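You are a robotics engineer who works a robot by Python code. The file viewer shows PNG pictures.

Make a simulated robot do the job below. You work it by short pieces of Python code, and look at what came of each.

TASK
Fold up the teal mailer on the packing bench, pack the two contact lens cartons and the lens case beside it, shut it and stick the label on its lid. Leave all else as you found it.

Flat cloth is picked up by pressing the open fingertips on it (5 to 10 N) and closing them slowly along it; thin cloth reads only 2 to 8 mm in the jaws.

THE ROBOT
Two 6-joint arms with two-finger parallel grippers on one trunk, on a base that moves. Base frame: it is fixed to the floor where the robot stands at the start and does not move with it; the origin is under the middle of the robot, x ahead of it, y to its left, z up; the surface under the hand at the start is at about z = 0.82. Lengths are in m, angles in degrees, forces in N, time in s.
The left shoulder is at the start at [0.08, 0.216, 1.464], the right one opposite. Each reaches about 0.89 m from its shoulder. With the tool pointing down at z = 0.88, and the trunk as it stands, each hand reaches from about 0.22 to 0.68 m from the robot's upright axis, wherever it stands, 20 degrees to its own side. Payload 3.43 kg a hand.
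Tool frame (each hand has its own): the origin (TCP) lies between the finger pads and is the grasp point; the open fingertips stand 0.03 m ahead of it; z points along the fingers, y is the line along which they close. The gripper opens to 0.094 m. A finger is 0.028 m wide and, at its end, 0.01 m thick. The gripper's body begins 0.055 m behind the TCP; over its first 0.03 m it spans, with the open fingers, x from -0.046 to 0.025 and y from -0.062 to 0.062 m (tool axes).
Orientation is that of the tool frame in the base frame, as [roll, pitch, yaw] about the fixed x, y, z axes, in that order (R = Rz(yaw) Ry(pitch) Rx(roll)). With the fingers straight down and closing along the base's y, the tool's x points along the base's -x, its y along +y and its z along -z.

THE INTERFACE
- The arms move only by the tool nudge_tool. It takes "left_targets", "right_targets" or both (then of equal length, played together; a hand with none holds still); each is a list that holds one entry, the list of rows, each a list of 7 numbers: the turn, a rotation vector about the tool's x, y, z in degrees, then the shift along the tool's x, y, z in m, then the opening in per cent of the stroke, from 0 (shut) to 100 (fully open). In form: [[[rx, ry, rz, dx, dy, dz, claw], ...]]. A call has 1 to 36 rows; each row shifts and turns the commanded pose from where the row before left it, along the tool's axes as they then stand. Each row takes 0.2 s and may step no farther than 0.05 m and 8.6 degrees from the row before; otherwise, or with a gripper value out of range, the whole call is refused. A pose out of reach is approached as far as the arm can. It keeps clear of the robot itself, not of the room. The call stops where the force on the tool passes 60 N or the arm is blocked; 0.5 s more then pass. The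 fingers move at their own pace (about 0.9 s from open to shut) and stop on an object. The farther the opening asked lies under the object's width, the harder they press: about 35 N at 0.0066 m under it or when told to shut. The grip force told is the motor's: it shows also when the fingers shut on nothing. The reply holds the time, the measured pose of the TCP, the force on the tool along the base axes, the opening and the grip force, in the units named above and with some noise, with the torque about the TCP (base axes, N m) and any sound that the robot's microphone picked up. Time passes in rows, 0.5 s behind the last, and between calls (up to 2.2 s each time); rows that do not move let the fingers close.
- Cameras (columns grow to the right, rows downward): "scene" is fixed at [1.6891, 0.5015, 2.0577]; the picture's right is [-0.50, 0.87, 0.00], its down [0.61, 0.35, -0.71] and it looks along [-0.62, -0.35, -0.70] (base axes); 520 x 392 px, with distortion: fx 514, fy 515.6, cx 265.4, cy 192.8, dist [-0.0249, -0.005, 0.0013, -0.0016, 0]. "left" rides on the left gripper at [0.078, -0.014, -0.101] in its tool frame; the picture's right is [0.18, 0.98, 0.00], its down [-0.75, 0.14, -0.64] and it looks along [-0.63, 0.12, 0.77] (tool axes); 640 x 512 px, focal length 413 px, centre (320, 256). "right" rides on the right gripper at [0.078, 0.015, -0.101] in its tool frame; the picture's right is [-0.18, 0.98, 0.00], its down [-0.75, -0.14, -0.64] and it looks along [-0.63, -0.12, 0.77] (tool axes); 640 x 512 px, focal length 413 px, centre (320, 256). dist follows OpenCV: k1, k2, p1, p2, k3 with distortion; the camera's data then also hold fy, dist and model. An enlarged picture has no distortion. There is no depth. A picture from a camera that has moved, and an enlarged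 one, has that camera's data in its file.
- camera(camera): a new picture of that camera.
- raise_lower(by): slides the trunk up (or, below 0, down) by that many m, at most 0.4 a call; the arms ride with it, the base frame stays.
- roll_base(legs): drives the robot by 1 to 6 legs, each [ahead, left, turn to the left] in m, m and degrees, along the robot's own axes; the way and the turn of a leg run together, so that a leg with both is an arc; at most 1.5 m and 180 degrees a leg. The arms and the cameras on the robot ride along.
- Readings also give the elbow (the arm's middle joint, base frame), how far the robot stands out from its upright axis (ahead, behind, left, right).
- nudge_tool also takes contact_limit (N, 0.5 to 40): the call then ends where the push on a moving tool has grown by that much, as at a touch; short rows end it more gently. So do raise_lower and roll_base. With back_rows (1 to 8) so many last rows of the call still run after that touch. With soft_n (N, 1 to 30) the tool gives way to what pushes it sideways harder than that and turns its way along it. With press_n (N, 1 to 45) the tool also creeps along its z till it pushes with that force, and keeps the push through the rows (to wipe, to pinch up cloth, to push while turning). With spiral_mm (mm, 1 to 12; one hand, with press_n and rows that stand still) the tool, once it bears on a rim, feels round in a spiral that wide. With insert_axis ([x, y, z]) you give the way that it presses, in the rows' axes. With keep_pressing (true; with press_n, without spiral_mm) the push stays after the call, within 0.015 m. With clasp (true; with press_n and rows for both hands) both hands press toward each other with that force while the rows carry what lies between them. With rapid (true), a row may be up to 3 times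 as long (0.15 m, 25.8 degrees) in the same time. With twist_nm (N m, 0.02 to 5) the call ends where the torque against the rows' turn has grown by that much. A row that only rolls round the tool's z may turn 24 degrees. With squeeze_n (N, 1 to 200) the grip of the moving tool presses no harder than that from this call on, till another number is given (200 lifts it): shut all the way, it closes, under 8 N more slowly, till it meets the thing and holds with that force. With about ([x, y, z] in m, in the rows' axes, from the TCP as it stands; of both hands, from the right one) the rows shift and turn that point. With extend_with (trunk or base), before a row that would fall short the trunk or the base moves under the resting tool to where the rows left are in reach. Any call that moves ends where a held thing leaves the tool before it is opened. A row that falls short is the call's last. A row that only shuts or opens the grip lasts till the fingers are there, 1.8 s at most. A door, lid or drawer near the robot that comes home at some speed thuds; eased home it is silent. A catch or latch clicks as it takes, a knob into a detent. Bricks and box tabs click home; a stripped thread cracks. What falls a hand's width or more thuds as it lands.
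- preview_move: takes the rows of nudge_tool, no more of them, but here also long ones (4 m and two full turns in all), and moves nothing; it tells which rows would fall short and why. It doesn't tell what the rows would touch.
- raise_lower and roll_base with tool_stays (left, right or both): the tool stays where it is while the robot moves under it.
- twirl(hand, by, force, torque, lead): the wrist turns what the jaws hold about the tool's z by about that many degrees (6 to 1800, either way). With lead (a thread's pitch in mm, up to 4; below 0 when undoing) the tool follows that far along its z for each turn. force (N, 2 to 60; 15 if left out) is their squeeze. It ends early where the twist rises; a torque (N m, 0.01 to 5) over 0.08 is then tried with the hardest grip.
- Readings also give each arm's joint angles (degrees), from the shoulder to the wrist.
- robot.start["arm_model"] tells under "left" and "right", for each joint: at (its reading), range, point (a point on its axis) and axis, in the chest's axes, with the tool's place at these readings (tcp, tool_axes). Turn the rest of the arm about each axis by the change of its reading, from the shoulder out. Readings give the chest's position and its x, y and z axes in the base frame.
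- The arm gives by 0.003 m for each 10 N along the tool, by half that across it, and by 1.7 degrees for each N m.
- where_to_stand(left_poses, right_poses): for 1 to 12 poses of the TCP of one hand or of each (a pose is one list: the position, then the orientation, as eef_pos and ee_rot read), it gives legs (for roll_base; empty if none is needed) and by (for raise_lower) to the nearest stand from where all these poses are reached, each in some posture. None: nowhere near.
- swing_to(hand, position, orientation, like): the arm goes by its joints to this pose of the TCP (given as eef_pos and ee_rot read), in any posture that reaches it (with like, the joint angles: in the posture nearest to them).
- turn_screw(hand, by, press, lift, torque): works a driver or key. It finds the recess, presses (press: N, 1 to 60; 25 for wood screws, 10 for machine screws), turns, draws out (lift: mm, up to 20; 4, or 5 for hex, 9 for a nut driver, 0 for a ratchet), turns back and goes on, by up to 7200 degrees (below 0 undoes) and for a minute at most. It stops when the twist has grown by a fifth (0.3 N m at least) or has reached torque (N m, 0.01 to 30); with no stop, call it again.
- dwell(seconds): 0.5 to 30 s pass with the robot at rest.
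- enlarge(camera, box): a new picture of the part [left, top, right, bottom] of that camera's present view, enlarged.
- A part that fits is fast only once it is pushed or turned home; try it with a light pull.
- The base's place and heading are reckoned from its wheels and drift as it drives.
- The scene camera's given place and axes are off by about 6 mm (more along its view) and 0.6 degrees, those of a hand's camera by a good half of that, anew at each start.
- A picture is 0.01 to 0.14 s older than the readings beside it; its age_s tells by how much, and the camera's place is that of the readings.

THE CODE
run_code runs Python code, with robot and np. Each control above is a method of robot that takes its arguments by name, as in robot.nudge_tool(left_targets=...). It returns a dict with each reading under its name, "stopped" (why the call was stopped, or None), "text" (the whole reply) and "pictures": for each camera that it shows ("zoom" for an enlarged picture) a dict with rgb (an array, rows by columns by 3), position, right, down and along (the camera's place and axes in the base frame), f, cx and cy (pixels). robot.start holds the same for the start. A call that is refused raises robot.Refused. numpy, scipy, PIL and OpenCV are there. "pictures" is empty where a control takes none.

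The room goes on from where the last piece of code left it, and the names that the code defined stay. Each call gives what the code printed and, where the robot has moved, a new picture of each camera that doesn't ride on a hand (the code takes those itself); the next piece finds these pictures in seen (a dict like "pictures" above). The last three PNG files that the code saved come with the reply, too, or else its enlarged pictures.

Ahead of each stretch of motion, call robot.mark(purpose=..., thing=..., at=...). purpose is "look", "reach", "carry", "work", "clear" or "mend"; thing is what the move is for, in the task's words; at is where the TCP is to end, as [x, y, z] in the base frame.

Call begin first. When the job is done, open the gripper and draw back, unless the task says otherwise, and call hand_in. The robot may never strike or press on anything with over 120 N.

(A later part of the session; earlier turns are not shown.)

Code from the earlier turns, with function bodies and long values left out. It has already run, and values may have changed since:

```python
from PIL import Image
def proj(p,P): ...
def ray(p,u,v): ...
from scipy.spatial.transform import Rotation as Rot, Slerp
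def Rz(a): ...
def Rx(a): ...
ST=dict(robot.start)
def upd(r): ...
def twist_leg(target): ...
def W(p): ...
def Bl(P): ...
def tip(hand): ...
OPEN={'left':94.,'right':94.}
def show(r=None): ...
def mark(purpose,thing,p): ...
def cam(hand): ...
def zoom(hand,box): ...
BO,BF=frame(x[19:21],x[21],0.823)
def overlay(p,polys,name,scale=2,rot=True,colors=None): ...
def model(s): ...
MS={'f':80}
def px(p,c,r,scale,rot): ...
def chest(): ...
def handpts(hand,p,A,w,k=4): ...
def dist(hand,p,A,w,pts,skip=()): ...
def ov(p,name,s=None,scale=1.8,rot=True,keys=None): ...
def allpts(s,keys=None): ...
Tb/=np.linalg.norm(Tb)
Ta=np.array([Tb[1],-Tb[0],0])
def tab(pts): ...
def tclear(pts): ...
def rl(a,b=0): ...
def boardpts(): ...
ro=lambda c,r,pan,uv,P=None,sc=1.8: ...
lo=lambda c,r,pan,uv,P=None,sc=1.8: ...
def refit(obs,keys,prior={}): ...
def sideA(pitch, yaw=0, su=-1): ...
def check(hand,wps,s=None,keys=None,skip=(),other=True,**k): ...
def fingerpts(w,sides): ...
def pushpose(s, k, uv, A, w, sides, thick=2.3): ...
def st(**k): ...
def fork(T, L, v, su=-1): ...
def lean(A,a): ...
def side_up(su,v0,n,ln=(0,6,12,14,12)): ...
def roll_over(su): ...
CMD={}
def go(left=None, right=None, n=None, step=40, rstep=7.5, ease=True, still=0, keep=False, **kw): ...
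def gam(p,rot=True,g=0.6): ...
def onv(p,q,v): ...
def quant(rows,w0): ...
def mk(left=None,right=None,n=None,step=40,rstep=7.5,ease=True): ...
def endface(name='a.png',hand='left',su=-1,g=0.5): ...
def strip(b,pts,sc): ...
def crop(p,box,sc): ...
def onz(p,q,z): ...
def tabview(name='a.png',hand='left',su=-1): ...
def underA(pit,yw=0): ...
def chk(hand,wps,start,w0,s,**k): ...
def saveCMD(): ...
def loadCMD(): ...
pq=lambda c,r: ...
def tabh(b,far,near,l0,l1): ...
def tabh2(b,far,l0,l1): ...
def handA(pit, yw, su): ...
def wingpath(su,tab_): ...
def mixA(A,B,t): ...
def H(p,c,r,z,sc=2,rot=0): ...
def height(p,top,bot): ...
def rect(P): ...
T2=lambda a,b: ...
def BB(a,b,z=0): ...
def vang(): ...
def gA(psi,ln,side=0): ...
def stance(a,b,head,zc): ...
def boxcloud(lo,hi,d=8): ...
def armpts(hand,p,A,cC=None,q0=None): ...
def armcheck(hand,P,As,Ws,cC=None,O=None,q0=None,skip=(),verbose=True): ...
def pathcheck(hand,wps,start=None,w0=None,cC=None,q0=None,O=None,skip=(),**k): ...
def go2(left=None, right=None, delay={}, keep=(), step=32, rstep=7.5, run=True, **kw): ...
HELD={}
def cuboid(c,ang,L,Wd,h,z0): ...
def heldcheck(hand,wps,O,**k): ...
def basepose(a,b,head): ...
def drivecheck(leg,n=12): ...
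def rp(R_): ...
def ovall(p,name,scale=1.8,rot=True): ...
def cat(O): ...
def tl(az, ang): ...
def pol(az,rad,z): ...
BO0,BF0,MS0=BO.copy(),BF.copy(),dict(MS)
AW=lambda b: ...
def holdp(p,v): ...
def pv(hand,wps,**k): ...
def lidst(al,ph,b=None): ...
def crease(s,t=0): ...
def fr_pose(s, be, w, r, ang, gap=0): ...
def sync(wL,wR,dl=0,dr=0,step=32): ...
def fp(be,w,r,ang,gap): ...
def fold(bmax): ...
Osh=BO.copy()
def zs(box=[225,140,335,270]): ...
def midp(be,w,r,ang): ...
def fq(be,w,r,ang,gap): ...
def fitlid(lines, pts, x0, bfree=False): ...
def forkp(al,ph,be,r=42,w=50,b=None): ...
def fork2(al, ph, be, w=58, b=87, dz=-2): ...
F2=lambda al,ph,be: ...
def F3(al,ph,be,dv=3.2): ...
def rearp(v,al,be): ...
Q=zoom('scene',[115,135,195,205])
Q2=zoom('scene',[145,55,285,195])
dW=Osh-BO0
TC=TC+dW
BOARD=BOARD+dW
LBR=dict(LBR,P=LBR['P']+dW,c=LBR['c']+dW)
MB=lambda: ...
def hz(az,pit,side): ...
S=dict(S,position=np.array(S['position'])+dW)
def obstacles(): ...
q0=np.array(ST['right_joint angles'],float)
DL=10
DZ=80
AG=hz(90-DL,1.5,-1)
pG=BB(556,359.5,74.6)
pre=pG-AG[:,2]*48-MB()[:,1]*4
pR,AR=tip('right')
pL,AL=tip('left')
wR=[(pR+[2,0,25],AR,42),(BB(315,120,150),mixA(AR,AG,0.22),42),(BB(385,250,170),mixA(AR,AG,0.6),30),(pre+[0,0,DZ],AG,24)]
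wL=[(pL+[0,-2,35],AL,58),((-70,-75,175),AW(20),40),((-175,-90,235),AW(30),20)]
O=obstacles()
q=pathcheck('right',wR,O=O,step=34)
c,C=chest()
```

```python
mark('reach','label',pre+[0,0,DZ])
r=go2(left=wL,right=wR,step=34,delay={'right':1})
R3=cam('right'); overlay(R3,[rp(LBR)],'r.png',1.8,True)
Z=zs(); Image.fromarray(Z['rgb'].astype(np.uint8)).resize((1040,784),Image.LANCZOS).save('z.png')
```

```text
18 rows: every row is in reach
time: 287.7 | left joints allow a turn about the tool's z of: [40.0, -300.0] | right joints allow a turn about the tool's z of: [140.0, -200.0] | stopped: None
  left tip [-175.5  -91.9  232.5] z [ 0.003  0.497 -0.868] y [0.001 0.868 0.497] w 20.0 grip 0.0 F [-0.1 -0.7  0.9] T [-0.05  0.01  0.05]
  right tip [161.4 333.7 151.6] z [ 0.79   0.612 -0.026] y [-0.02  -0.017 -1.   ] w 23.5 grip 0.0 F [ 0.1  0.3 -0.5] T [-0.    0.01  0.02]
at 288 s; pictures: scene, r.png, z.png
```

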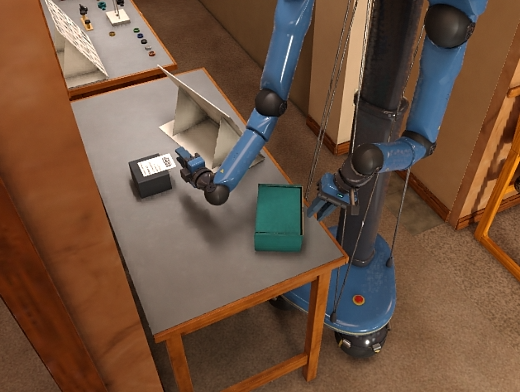

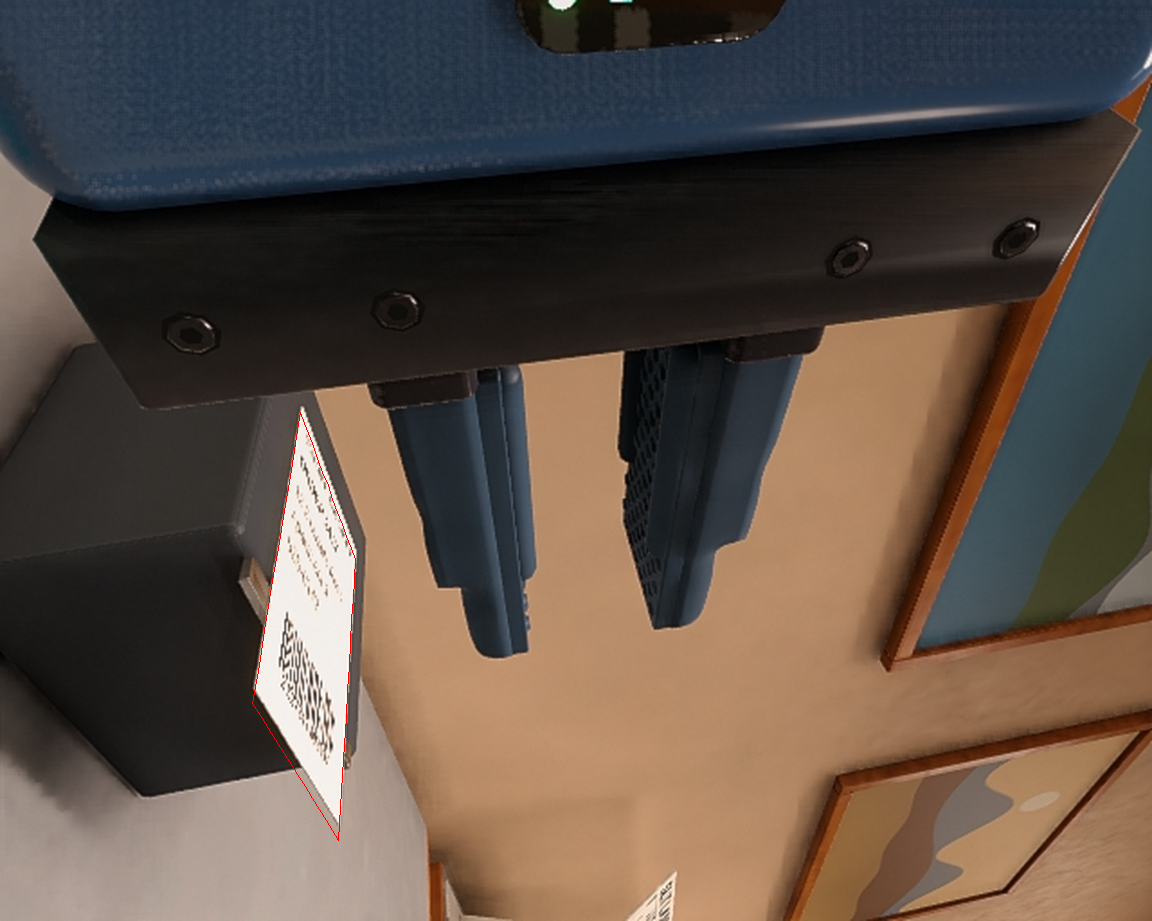

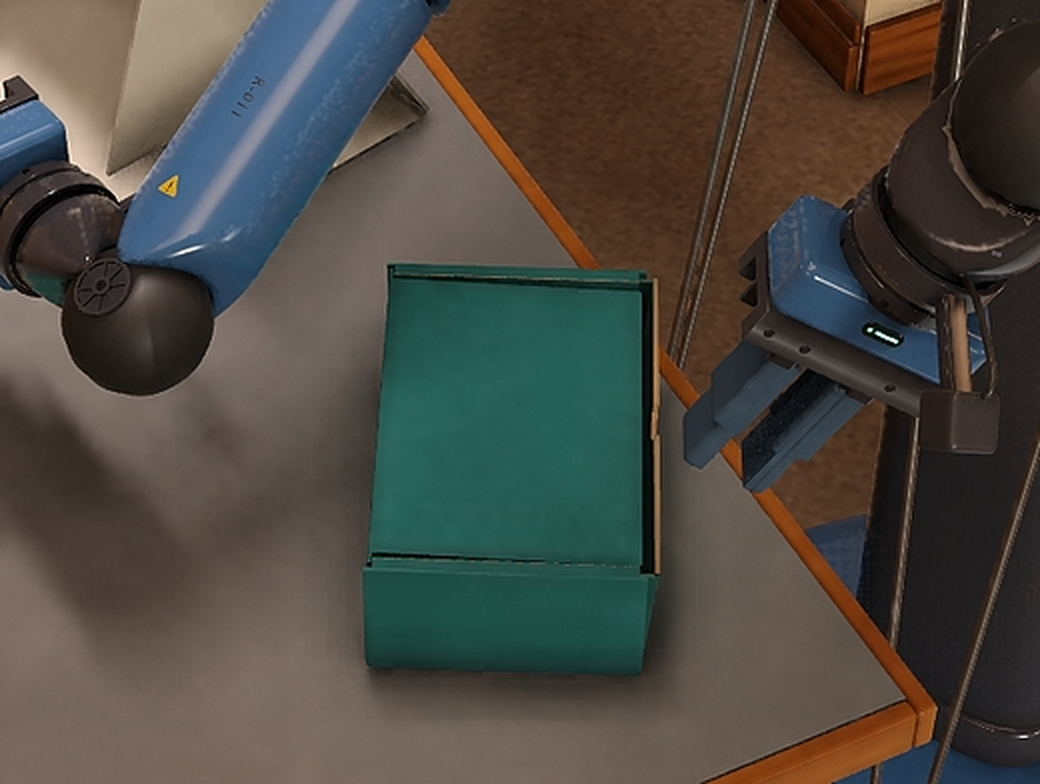

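```python
Ra=zoom('right',[380,30,600,300]); Image.fromarray(gam(Ra,True,0.7)).resize((Ra['rgb'].shape[1]*2,Ra['rgb'].shape[0]*2),Image.LANCZOS).save('ra.png'); print(Ra['rgb'].shape)
p,A=tip('right'); print(np.round(tab(p),1),np.round(tab(pre),1))
mark('reach','label',pre)
r=upd(robot.raise_lower(by=-0.079)); show(r); print(np.round(tab(tip('right')[0]),1))
Rb=cam('right'); overlay(Rb,[rp(LBR)],'r.png',1.8,True)
Rc=zoom('right',[240,30,460,300]); Image.fromarray(gam(Rc,True,0.7)).resize((Rc['rgb'].shape[1]*2,Rc['rgb'].shape[0]*2),Image.LANCZOS).save('rc.png')
```

```text
(512, 640, 3)
[[511.3 347.5 154.1]] [[508.7 347.2  75.9]]
time: 289.2 | stopped: None
  left tip [-176.9  -91.2  155.6] z [ 0.003  0.498 -0.867] y [0.001 0.867 0.498] w 20.0 grip 0.1 F [0.1 0.5 0.6] T [0.01 0.   0.02]
  right tip [161.  334.   71.7] z [ 0.79   0.612 -0.026] y [-0.02  -0.017 -1.   ] w 23.5 grip 0.1 F [-0.8  0.4  0.5] T [-0.    0.01 -0.02]
[[511.1 347.9  74.2]]
at 289 s; pictures: scene, ra.png, r.png, rc.png
```

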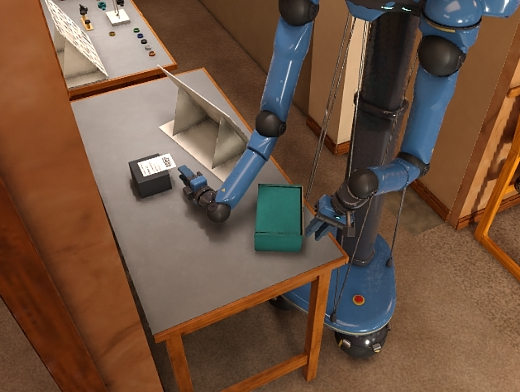

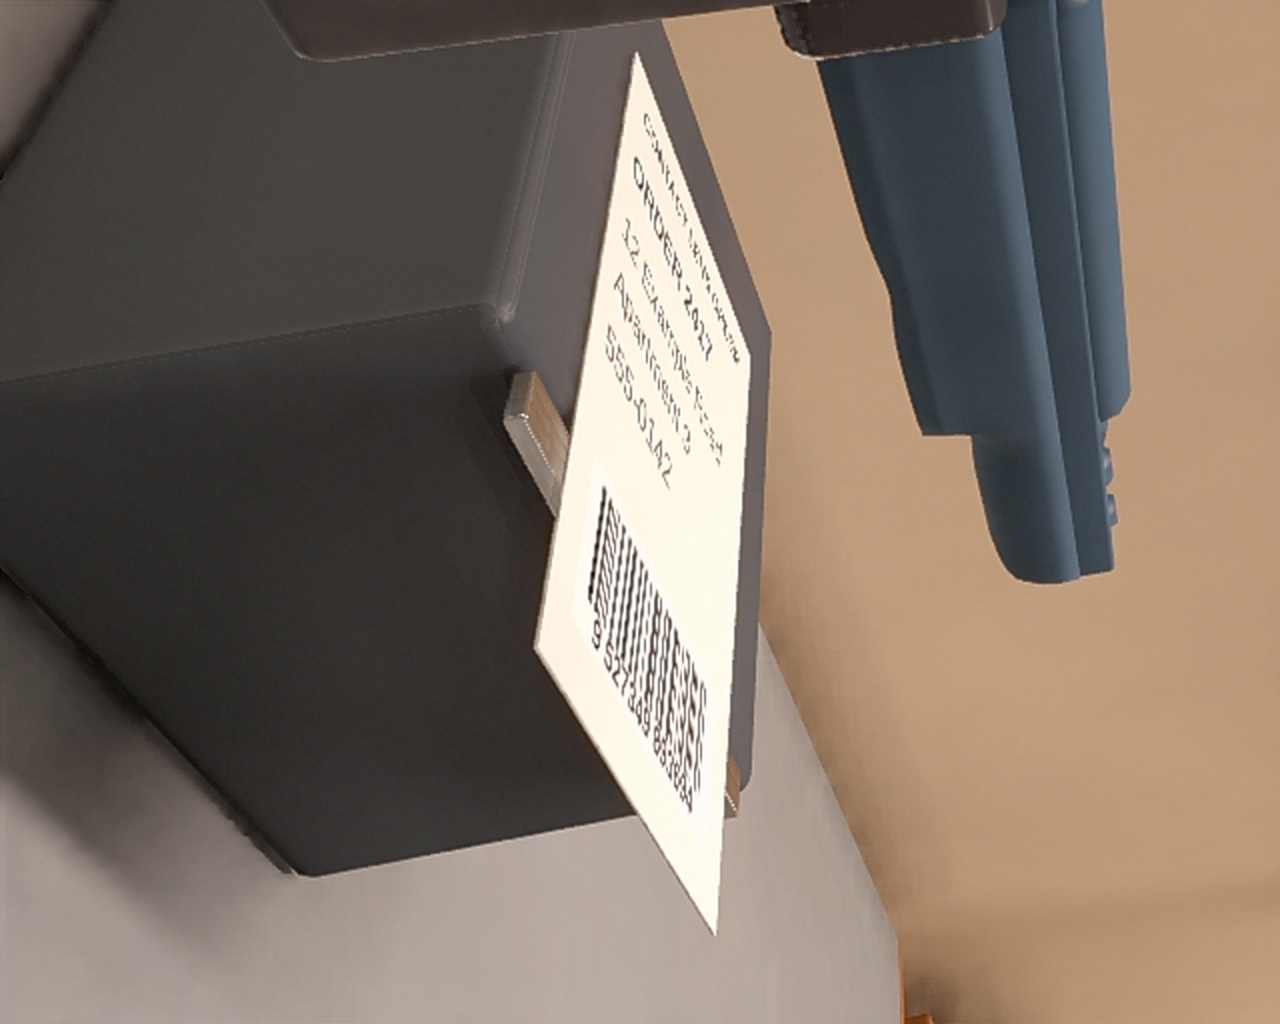

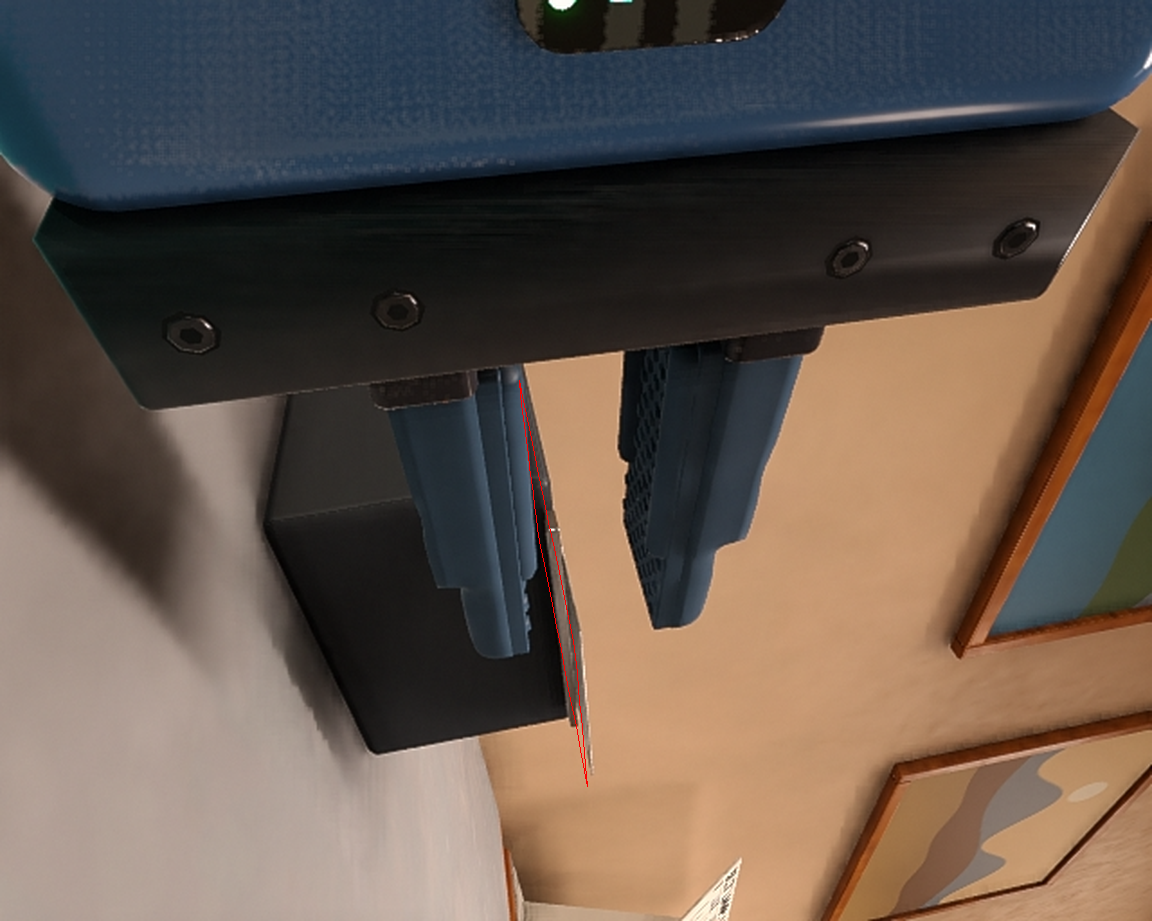

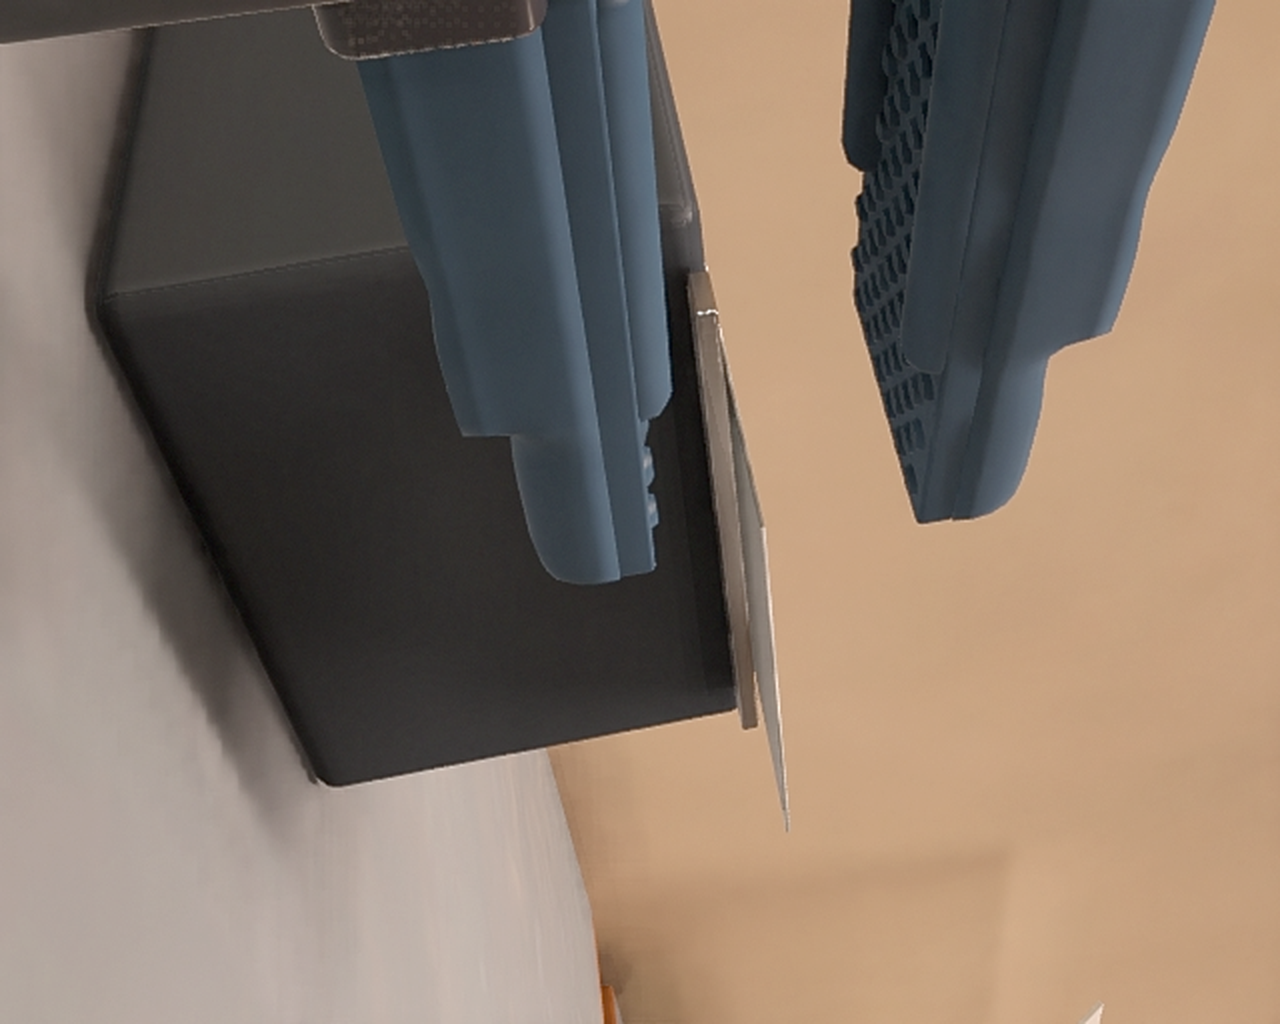

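```python
def tri2(obs):
    M=np.zeros((3,3)); b=np.zeros(3)
    for p,q in obs:
        d=ray(p,*q); d=d/np.linalg.norm(d); Pm=np.eye(3)-np.outer(d,d); M+=Pm; b+=Pm@np.array(p['position'])
    P=np.linalg.solve(M,b); return P,[round(float(np.linalg.norm(proj(p,P)-q)),1) for p,q in obs]
for nm,a_,c_ in[('front-left',(535,650),(764,527)),('front-right',(715,936),(787,831)),('bar front-left top',(523,416),(717,313)),('bar front-right top',(737,816),(757,726)),('printer front-right foot',(300,874),(325,782))]:
    P,e=tri2([(Ra,px(Ra,*a_,2,1)),(Rc,px(Rc,*c_,2,1))]); print(nm,np.round(tab(Bl(P)),1),e)
for nm,a_ in[('rear-left',(637,51)),('rear-right',(750,355)),('front-left',(535,650)),('front-right',(715,936))]: print(nm,np.round(tab(onz(Ra,px(Ra,*a_,2,1),73)),1))
```

```text
front-left [[537.  354.5  76.3]] [2.2, 1.9]
front-right [[612.7 356.3  76. ]] [2.2, 2.0]
bar front-left top [[525.1 378.2  75.5]] [2.7, 2.4]
bar front-right top [[623.4 379.9  75.4]] [2.1, 1.9]
printer front-right foot [[631.2 389.7   3.5]] [1.6, 1.4]
rear-left [[539.3 472.6  75.5]]
rear-right [[615.4 473.8  75.5]]
front-left [[538.5 356.2  75.5]]
front-right [[614.3 357.7  75.5]]
at 289 s; pictures: none, as the robot has not moved
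```

```python
AG=hz(90-DL,0.7,-1); pG=BB(552.5,361,76.0)
wR=[(pG-AG[:,2]*18-MB()[:,1]*1,AG,24),(pG,AG,24)]
mark('reach','label',pG)
r=go2(right=wR,step=13,keep=('right',))
p,A=tip('right'); print(np.round(tab(p),1))
Rd=zoom('right',[240,30,460,300]); Image.fromarray(gam(Rd,True,0.7)).resize((1280,1024),Image.LANCZOS).save('rd.png')
Q=zoom('scene',[125,135,205,205]); Image.fromarray(gam(Q,False,0.8)).resize((1040,784),Image.LANCZOS).save('q.png')
```

```text
5 rows: every row is in reach
time: 290.6 | right joints allow a turn about the tool's z of: [140.0, -200.0] | stopped: None
  left tip [-176.7  -91.4  155.2] z [ 0.003  0.497 -0.868] y [0.001 0.868 0.497] w 20.0 grip 0.1 F [ 0.2 -0.   0.4] T [-0.01  0.03 -0.01]
  right tip [191.5 364.6  73.7] z [ 0.786  0.618 -0.009] y [-0.006 -0.007 -1.   ] w 23.5 grip 0.2 F [ 0.4  0.8 -1. ] T [0.04 0.02 0.  ]
[[552.5 360.6  76.2]]
at 291 s; pictures: scene, rd.png, q.png
```

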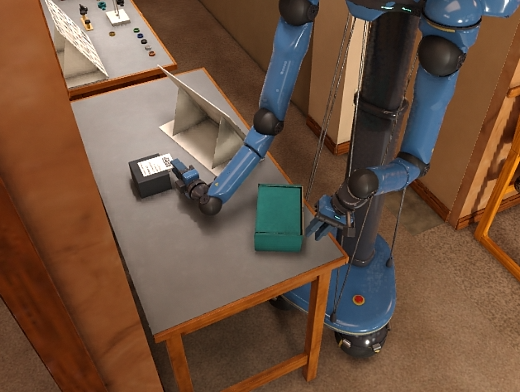

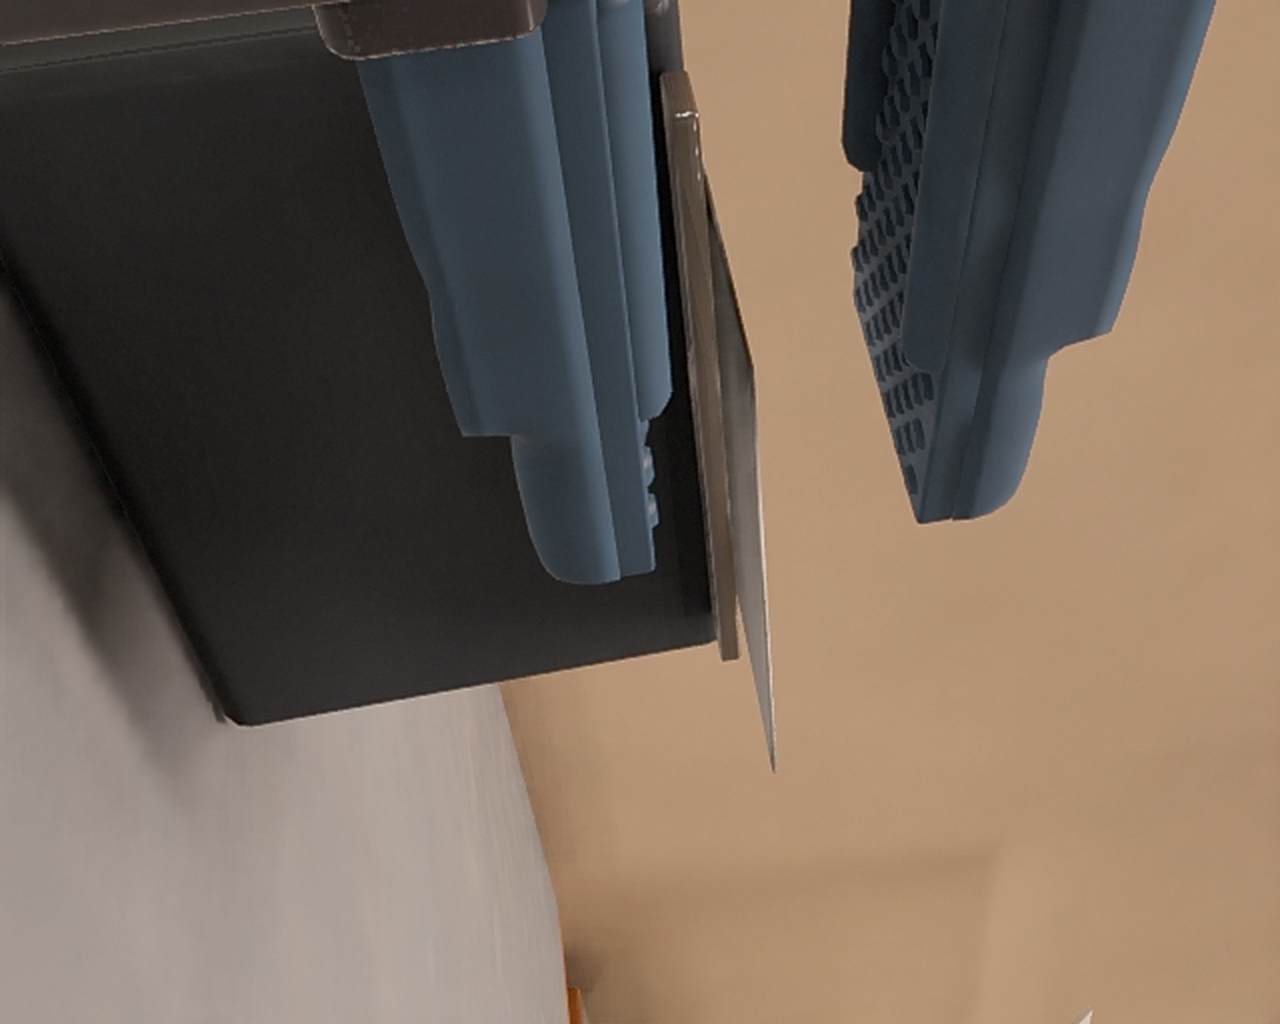

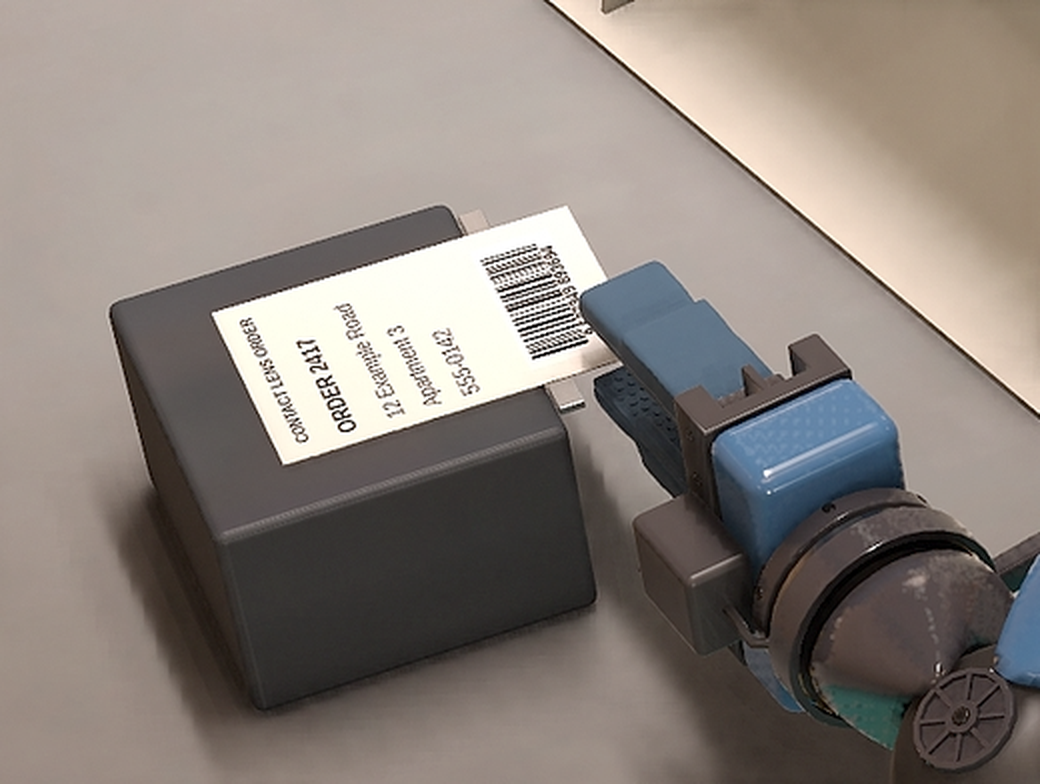

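```python
mark('reach','label',pG)
r=upd(robot.nudge_tool(right_targets=[[[0,0,0,0,0,0,0]]])); OPEN['right']=0; show(r)
Rd=zoom('right',[240,30,460,300]); Image.fromarray(gam(Rd,True,0.7)).resize((1280,1024),Image.LANCZOS).save('rd.png')
Q=zoom('scene',[125,135,205,205]); Image.fromarray(gam(Q,False,0.8)).resize((1040,784),Image.LANCZOS).save('q.png')
```

```text
time: 291.6 | right joints allow a turn about the tool's z of: [140.0, -200.0] | stopped: None
  left tip [-176.7  -91.7  155.1] z [ 0.003  0.497 -0.868] y [0.001 0.868 0.497] w 20.0 grip 0.0 F [ 0.8 -0.1 -0.1] T [ 0.01 -0.   -0.02]
  right tip [191.8 364.9  74.2] z [ 0.786  0.618 -0.009] y [-0.007 -0.005 -1.   ] w 0.1 grip 31.8 F [-0.2 -0.1 -0.2] T [-0.03 -0.02 -0.03]
at 292 s; pictures: scene, rd.png, q.png
```

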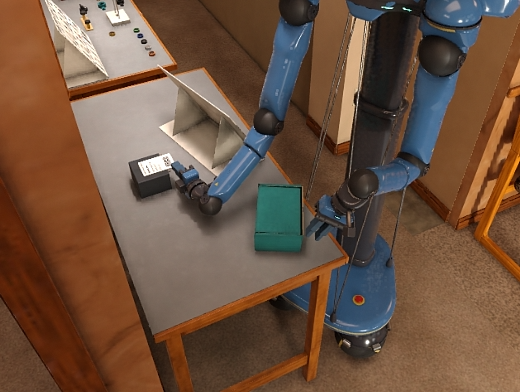

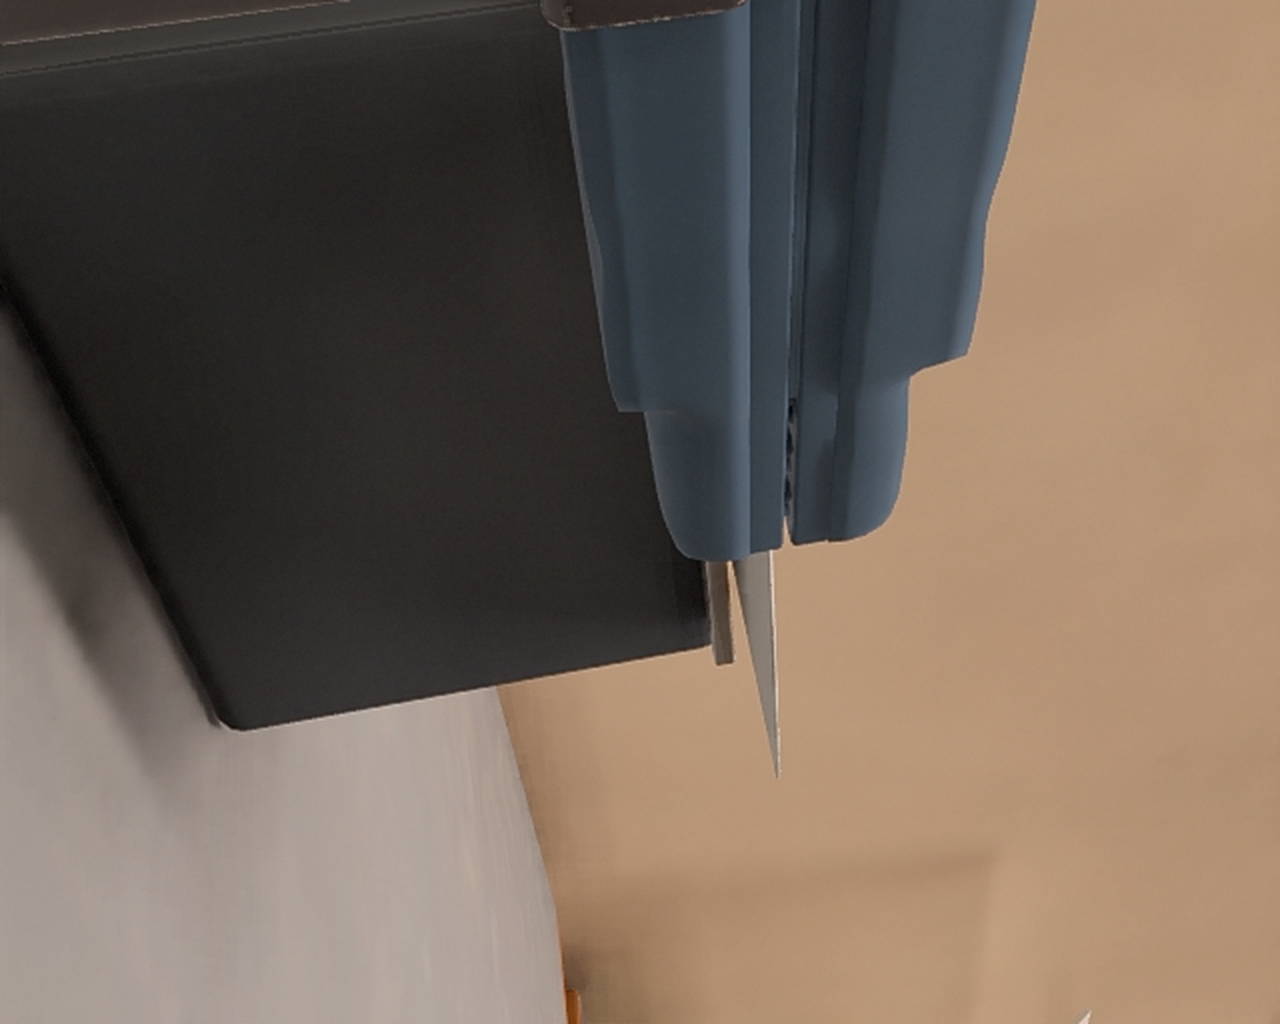

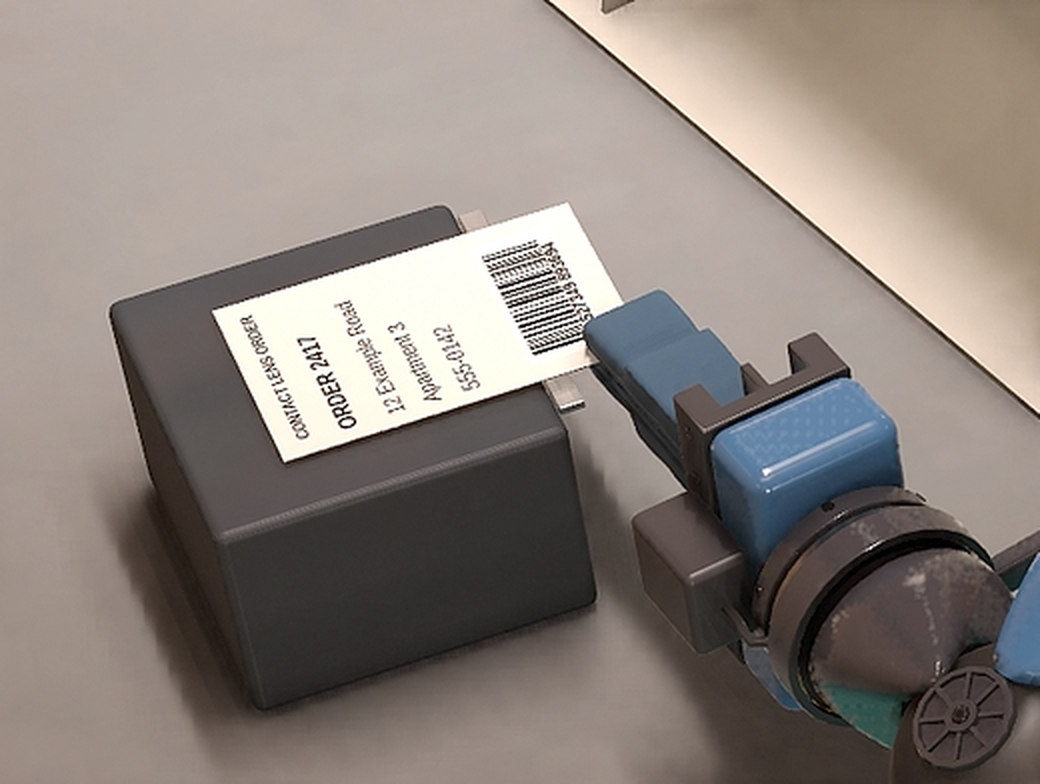

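```python
p,A=tip('right'); a_=np.radians(0.8); e1=np.array([np.cos(a_),np.sin(a_),0]); e2=np.array([-np.sin(a_),np.cos(a_),0]); FL=np.array([537.5,355.5,tab(p)[0,2]])
LC=np.array([BB(*(FL+e1*i*76.5+e2*j*114.3)) for i,j in[(0,0),(1,0),(1,1),(0,1)]]); LT=(LC-p)@A; LT[:,1]=0; print(np.round(LT,1))
HELD['right']=np.array([LT[0]+(LT[1]-LT[0])*i+(LT[3]-LT[0])*j for i in np.linspace(0,1,6) for j in np.linspace(0,1,8)])
lidz=lambda v:75.8-(69.7-v)*np.tan(np.radians(2))
def placep(tau,uc=0,vc=2,yaw=0,dz=0):
    # label's short side along v, far long edge on the lid
    s_=(LT[1]-LT[0])/np.linalg.norm(LT[1]-LT[0]); l_=(LT[3]-LT[0])/np.linalg.norm(LT[3]-LT[0]); Mt=np.stack([-l_,s_,np.cross(-l_,s_)],1)
    Ap=Rz(yaw)@Rx(-tau)@Mt.T; far=np.array([uc,vc+38.2,lidz(vc+38.2)+0.3+dz]); return far-Ap@(LT[1]+LT[2])/2,Ap
pP,AP=placep(12.5); print(np.round(pP,1),np.round(AP,2)); F=fingerpts(8,(-1,1))@AP.T+pP; print('finger over lid',(F[:,2]-lidz(F[:,1]))[F[:,1]>-76].min())
drv=MB()@np.array([0,-190,0.]); c,C=chest(); c2=c+BF@drv/1000; O=obstacles(); q0=np.array(ST['right_joint angles'],float)
pH,AHo=placep(8,dz=75); pD=pH-drv
wR=[(p+[0,0,22],A,0),(p-A[:,2]*45+[0,0,62],mixA(A,AHo,0.08),0),(BB(375,325,165),mixA(A,AHo,0.55),0),(pD,AHo,0)]
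q=pathcheck('right',wR,O=O,step=34); heldcheck('right',wR,np.vstack([O['printer'],O['board'],O['box']]),step=34); heldcheck('right',wR,handpts('left',*tip('left'),20),step=34); check('right',wR,step=34)
print(pv('right',wR,step=34))
for t in(0.33,0.66,1): armcheck('right',[pD+drv*t],[AHo],[0],(c+BF@drv*t/1000,C),O,q)
armcheck('right',[pP,pP-AP[:,2]*60],[AP,AP],[8,8],(c2,C),O,q)
for be in(20,30):
    armcheck('left',[np.array([-25,32,78.]),np.array([45,0,76.]),np.array([-45,0,76.])],[AW(be)]*3,[0]*3,(c2,C),O); print(dist('right',pP,AP,8,handpts('left',np.array([-25,32,78.]),AW(be),0,6)))
tgt=np.array(ST['robot x, y, heading'],float); tgt[:2]+=(BF@drv/1000)[:2]; leg=twist_leg(tgt); print(leg, np.round(tab(Bl(c2))))
print(robot.where_to_stand(right_poses=[list(W(pP-30*AP[:,2]))+list(Rot.from_matrix(BF@AP).as_euler('xyz',degrees=True))])['text'])
```

```text
[[   2.4    0.   -15.9]
 [  14.9    0.    59.5]
 [ -97.9    0.    78.1]
 [-110.3    0.     2.6]]
[ 52.1 -19.5  88.3] [[ 0.99  0.   -0.16]
 [ 0.16 -0.22  0.96]
 [-0.04 -0.98 -0.21]]
finger over lid 0.37413121255535486
12 rows right err 0@3 q [ -43   -8   48  -86 -102    2] [  7  15  97 -82 -89  28] end [-43  -8  97 -82 -89   2] {'arm-board': (59, 1), 'hand-board': (52, 0, 'cam'), 'arm-box': (52, 5), 'hand-box': (33, 12, 'body'), 'hand-printer': (1, 0, 'finger')}
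held [2, 18, 45, 63, 71, 81, 99, 121, 146, 153, 134, 115, 105]
held [556, 553, 538, 507, 479, 448, 416, 383, 347, 309, 268, 228, 207]
right box [(91, 'wrist'), (91, 'wrist'), (76, 'wrist'), (54, 'wrist'), (39, 'wrist'), (48, 'wrist'), (55, 'wrist'), (54, 'body'), (41, 'body'), (39, 'body'), (37, 'body'), (34, 'body'), (33, 'body')]
   board 117 bench 15 other hand (88, 'wrist')
every row is in reach
right err 0@0 q [-43  -8  97 -82 -89   2] [-43  -8  97 -82 -89   2] end [-43  -8  97 -82 -89   2] {'arm-box': (89, 0), 'hand-box': (34, 0, 'body')}
right err 0@0 q [-43  -8  97 -82 -89   2] [-43  -8  97 -82 -89   2] end [-43  -8  97 -82 -89   2] {'hand-box': (36, 0, 'body')}
right err 0@0 q [-43  -8  97 -82 -89   2] [-43  -8  97 -82 -89   2] end [-43  -8  97 -82 -89   2] {'hand-box': (49, 0, 'body')}
right err 0@0 q [-53  -6  86 -78 -97  12] [-42  -6  89 -76 -86  12] end [-53  -6  89 -76 -97  12] {'hand-box': (0, 0, 'finger')}
left err 0@2 q [ -44   22   64    4  -81 -112] [ -34   32   78    7  -76 -102] end [ -34   27   71    7  -79 -112] {'hand-box': (0, 1, 'finger')}
(46, 'body')
left err 0@1 q [ -43   16   72    7  -71 -114] [ -32   25   84   12  -68 -103] end [ -32   21   77   12  -71 -114] {'hand-box': (-1, 1, 'finger')}
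(30, 'body')
[-0.16876069325025672, 0.08729162854302111, 0.0] [[ 304. -407.  598.]]
legs: [[-0.075, 0.075, 0.0]]
by: 0.0
at 292 s; pictures: scene
```

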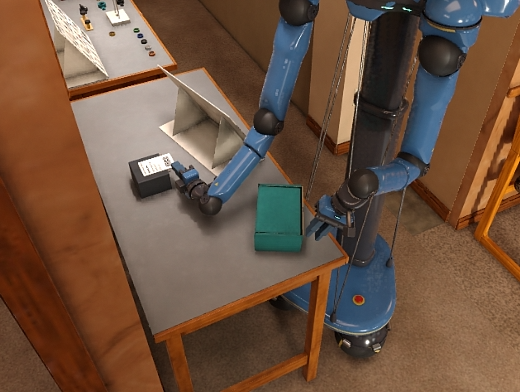

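```python
S=cam('scene'); x0,y0,_=ST['robot x, y, heading']
circ=lambda x,y,r,z:np.array([Bl(np.array([x+r*np.cos(t),y+r*np.sin(t),z])) for t in np.linspace(0,6.29,40)])
overlay(S,[circ(x0,y0,0.34,0.0),circ(tgt[0],tgt[1],0.34,0.0),circ(0,0,0.34,0)],'s.png',2.4,False,['yellow','red','cyan']); print(ST['stands out'],tgt)
```

```text
[0.528, 0.354, 0.345, 0.49] [ 0.22008766  0.22200022 -7.4       ]
at 292 s; pictures: s.png
```

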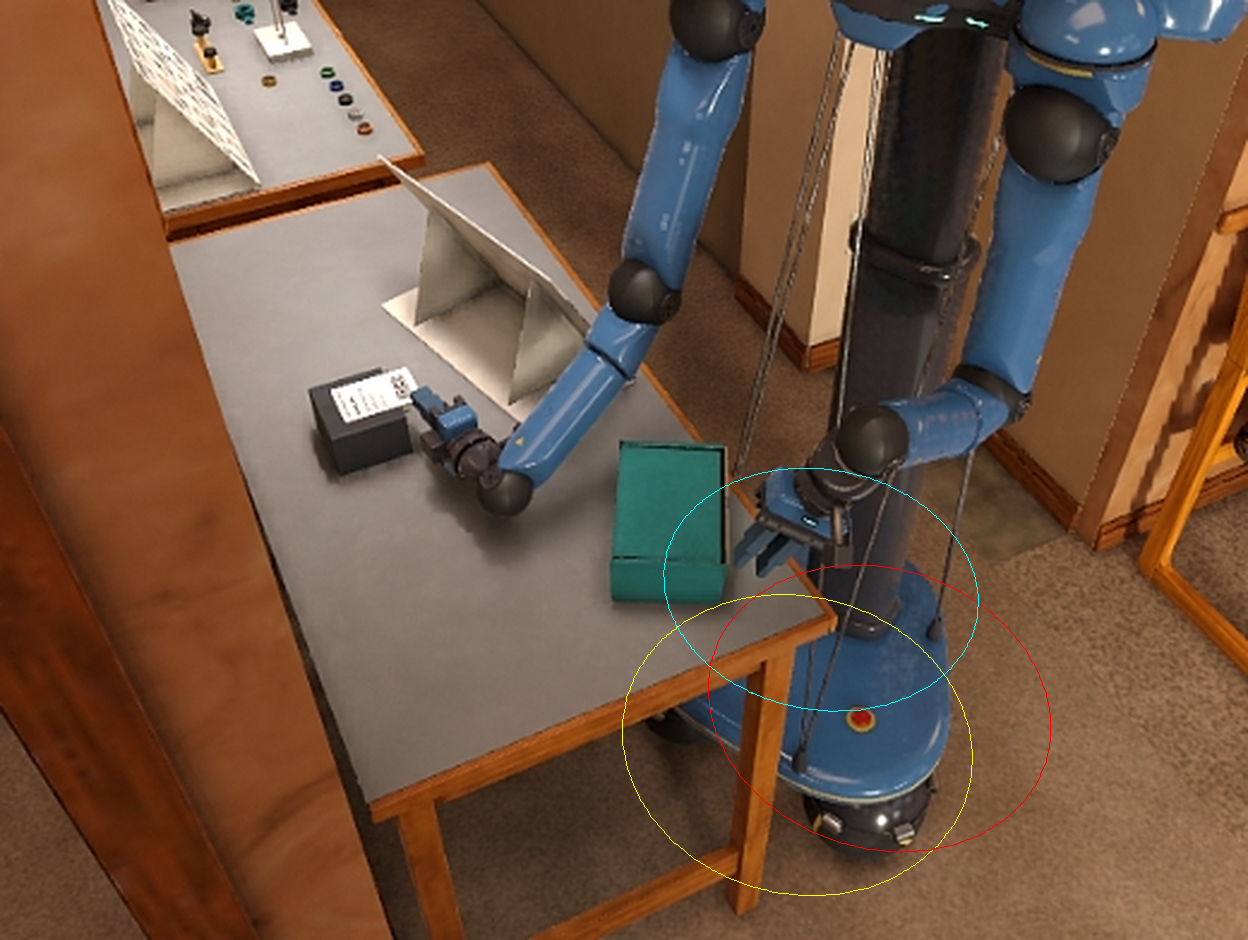

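```python
mark('carry','label',pP)
r=go2(right=wR,step=32)
R3=cam('right'); p,A=tip('right'); overlay(R3,[np.vstack([LT,LT[:1]])@A.T+p],'r.png',1.8,True)
S=zs([185,115,325,255]); overlay(S,[np.vstack([LT,LT[:1]])@A.T+p],'z.png',2,False)
```

```text
13 rows: every row is in reach
time: 294.7 | right joints allow a turn about the tool's z of: [170.0, -170.0] | stopped: None
  left tip [-174.7  -91.5  155.2] z [ 0.003  0.497 -0.868] y [0.001 0.868 0.497] w 20.0 grip 0.0 F [-0.1  0.4 -0.7] T [ 0.01  0.   -0.01]
  right tip [-37.1 146.9 159.1] z [-0.162  0.976 -0.143] y [ 0.004 -0.144 -0.99 ] w 0.1 grip 32.6 F [-0.4 -0.3  0.3] T [-0.01 -0.02 -0.02]
at 295 s; pictures: scene, r.png, z.png
```

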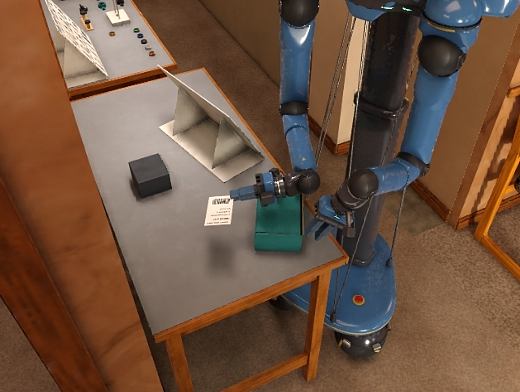

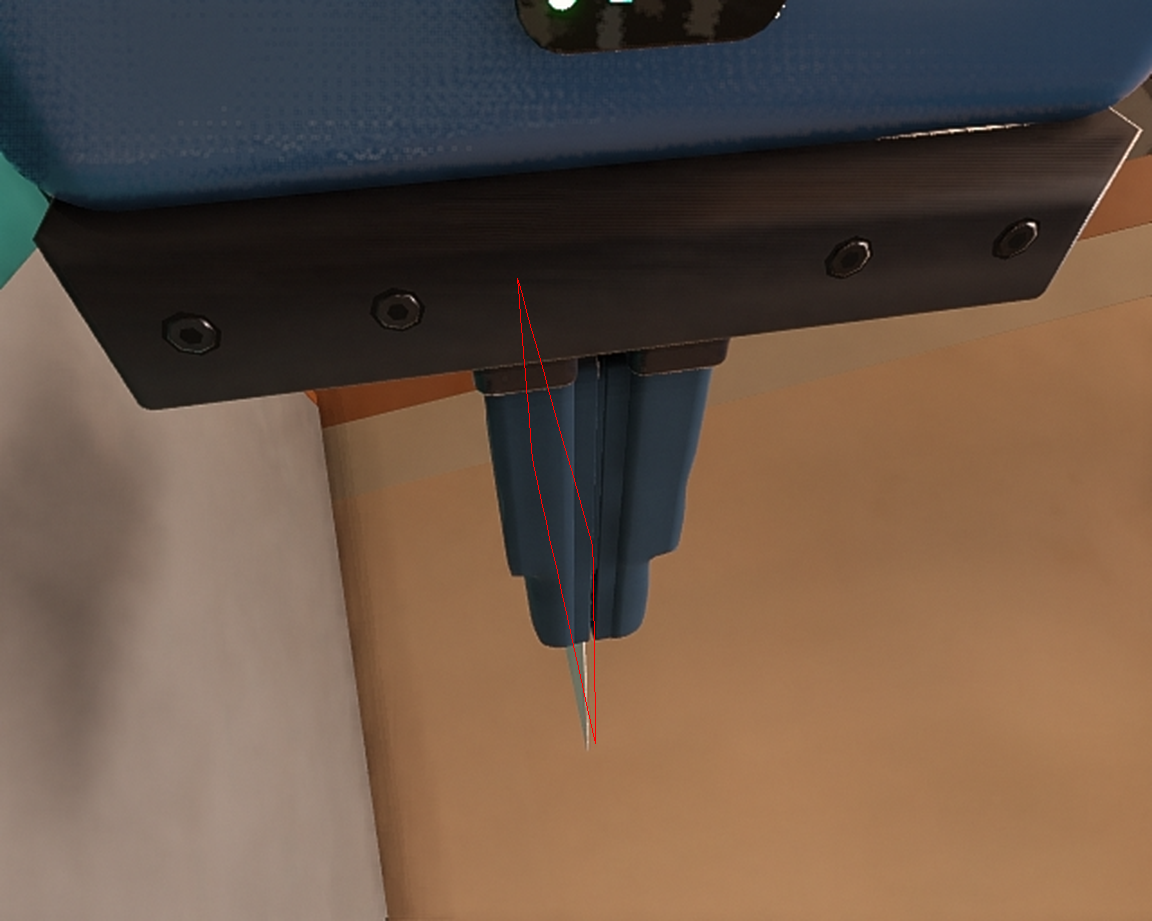

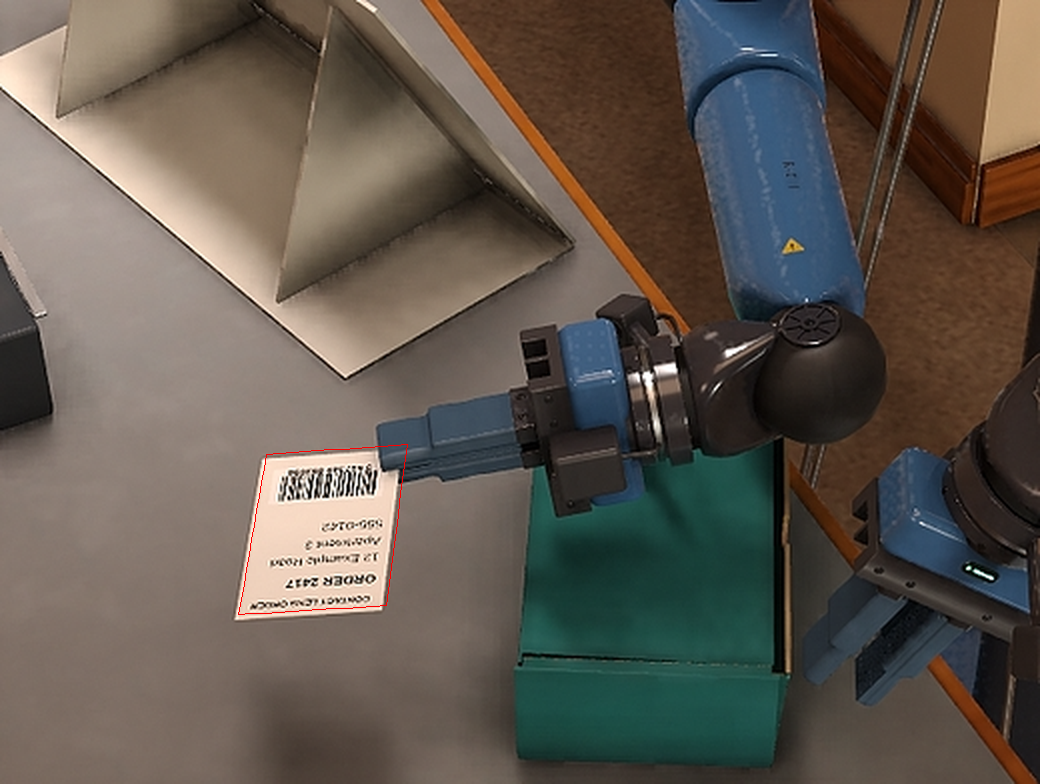

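```python
drivecheck(leg)
Zb=zs()
mark('carry','label',pH)
r=upd(robot.roll_base(legs=[leg])); show(r); print(ST['robot x, y, heading'],tgt)
R3=cam('right'); p,A=tip('right'); L3=cam('left'); ov(L3,'l.png'); ov(R3,'r.png')
Z=zs(); overlay(Z,[np.vstack([LT,LT[:1]])@A.T+p,model(MS)['lid']],'z.png',2,False)
```

```text
{'left-box': 95, 'right-board': 138, 'right-box': 34, 'leg ahead': np.float64(0.35)}
time: 296.9 | stopped: None
  left tip [ -83.7 -266.2  155.9] z [-0.001  0.498 -0.867] y [-0.001  0.867  0.498] w 20.0 grip 0.2 F [-0.3 -0.3  0.2] T [0.03 0.01 0.01]
  right tip [ 54.3 -24.6 160.2] z [-0.166  0.977 -0.137] y [ 0.002 -0.139 -0.99 ] w 0.1 grip 32.1 F [-0.2 -0.4  0.5] T [-0.    0.01 -0.02]
[0.2173, 0.2251, -7.4] [ 0.22008766  0.22200022 -7.4       ]
at 297 s; pictures: scene, l.png, r.png, z.png
```

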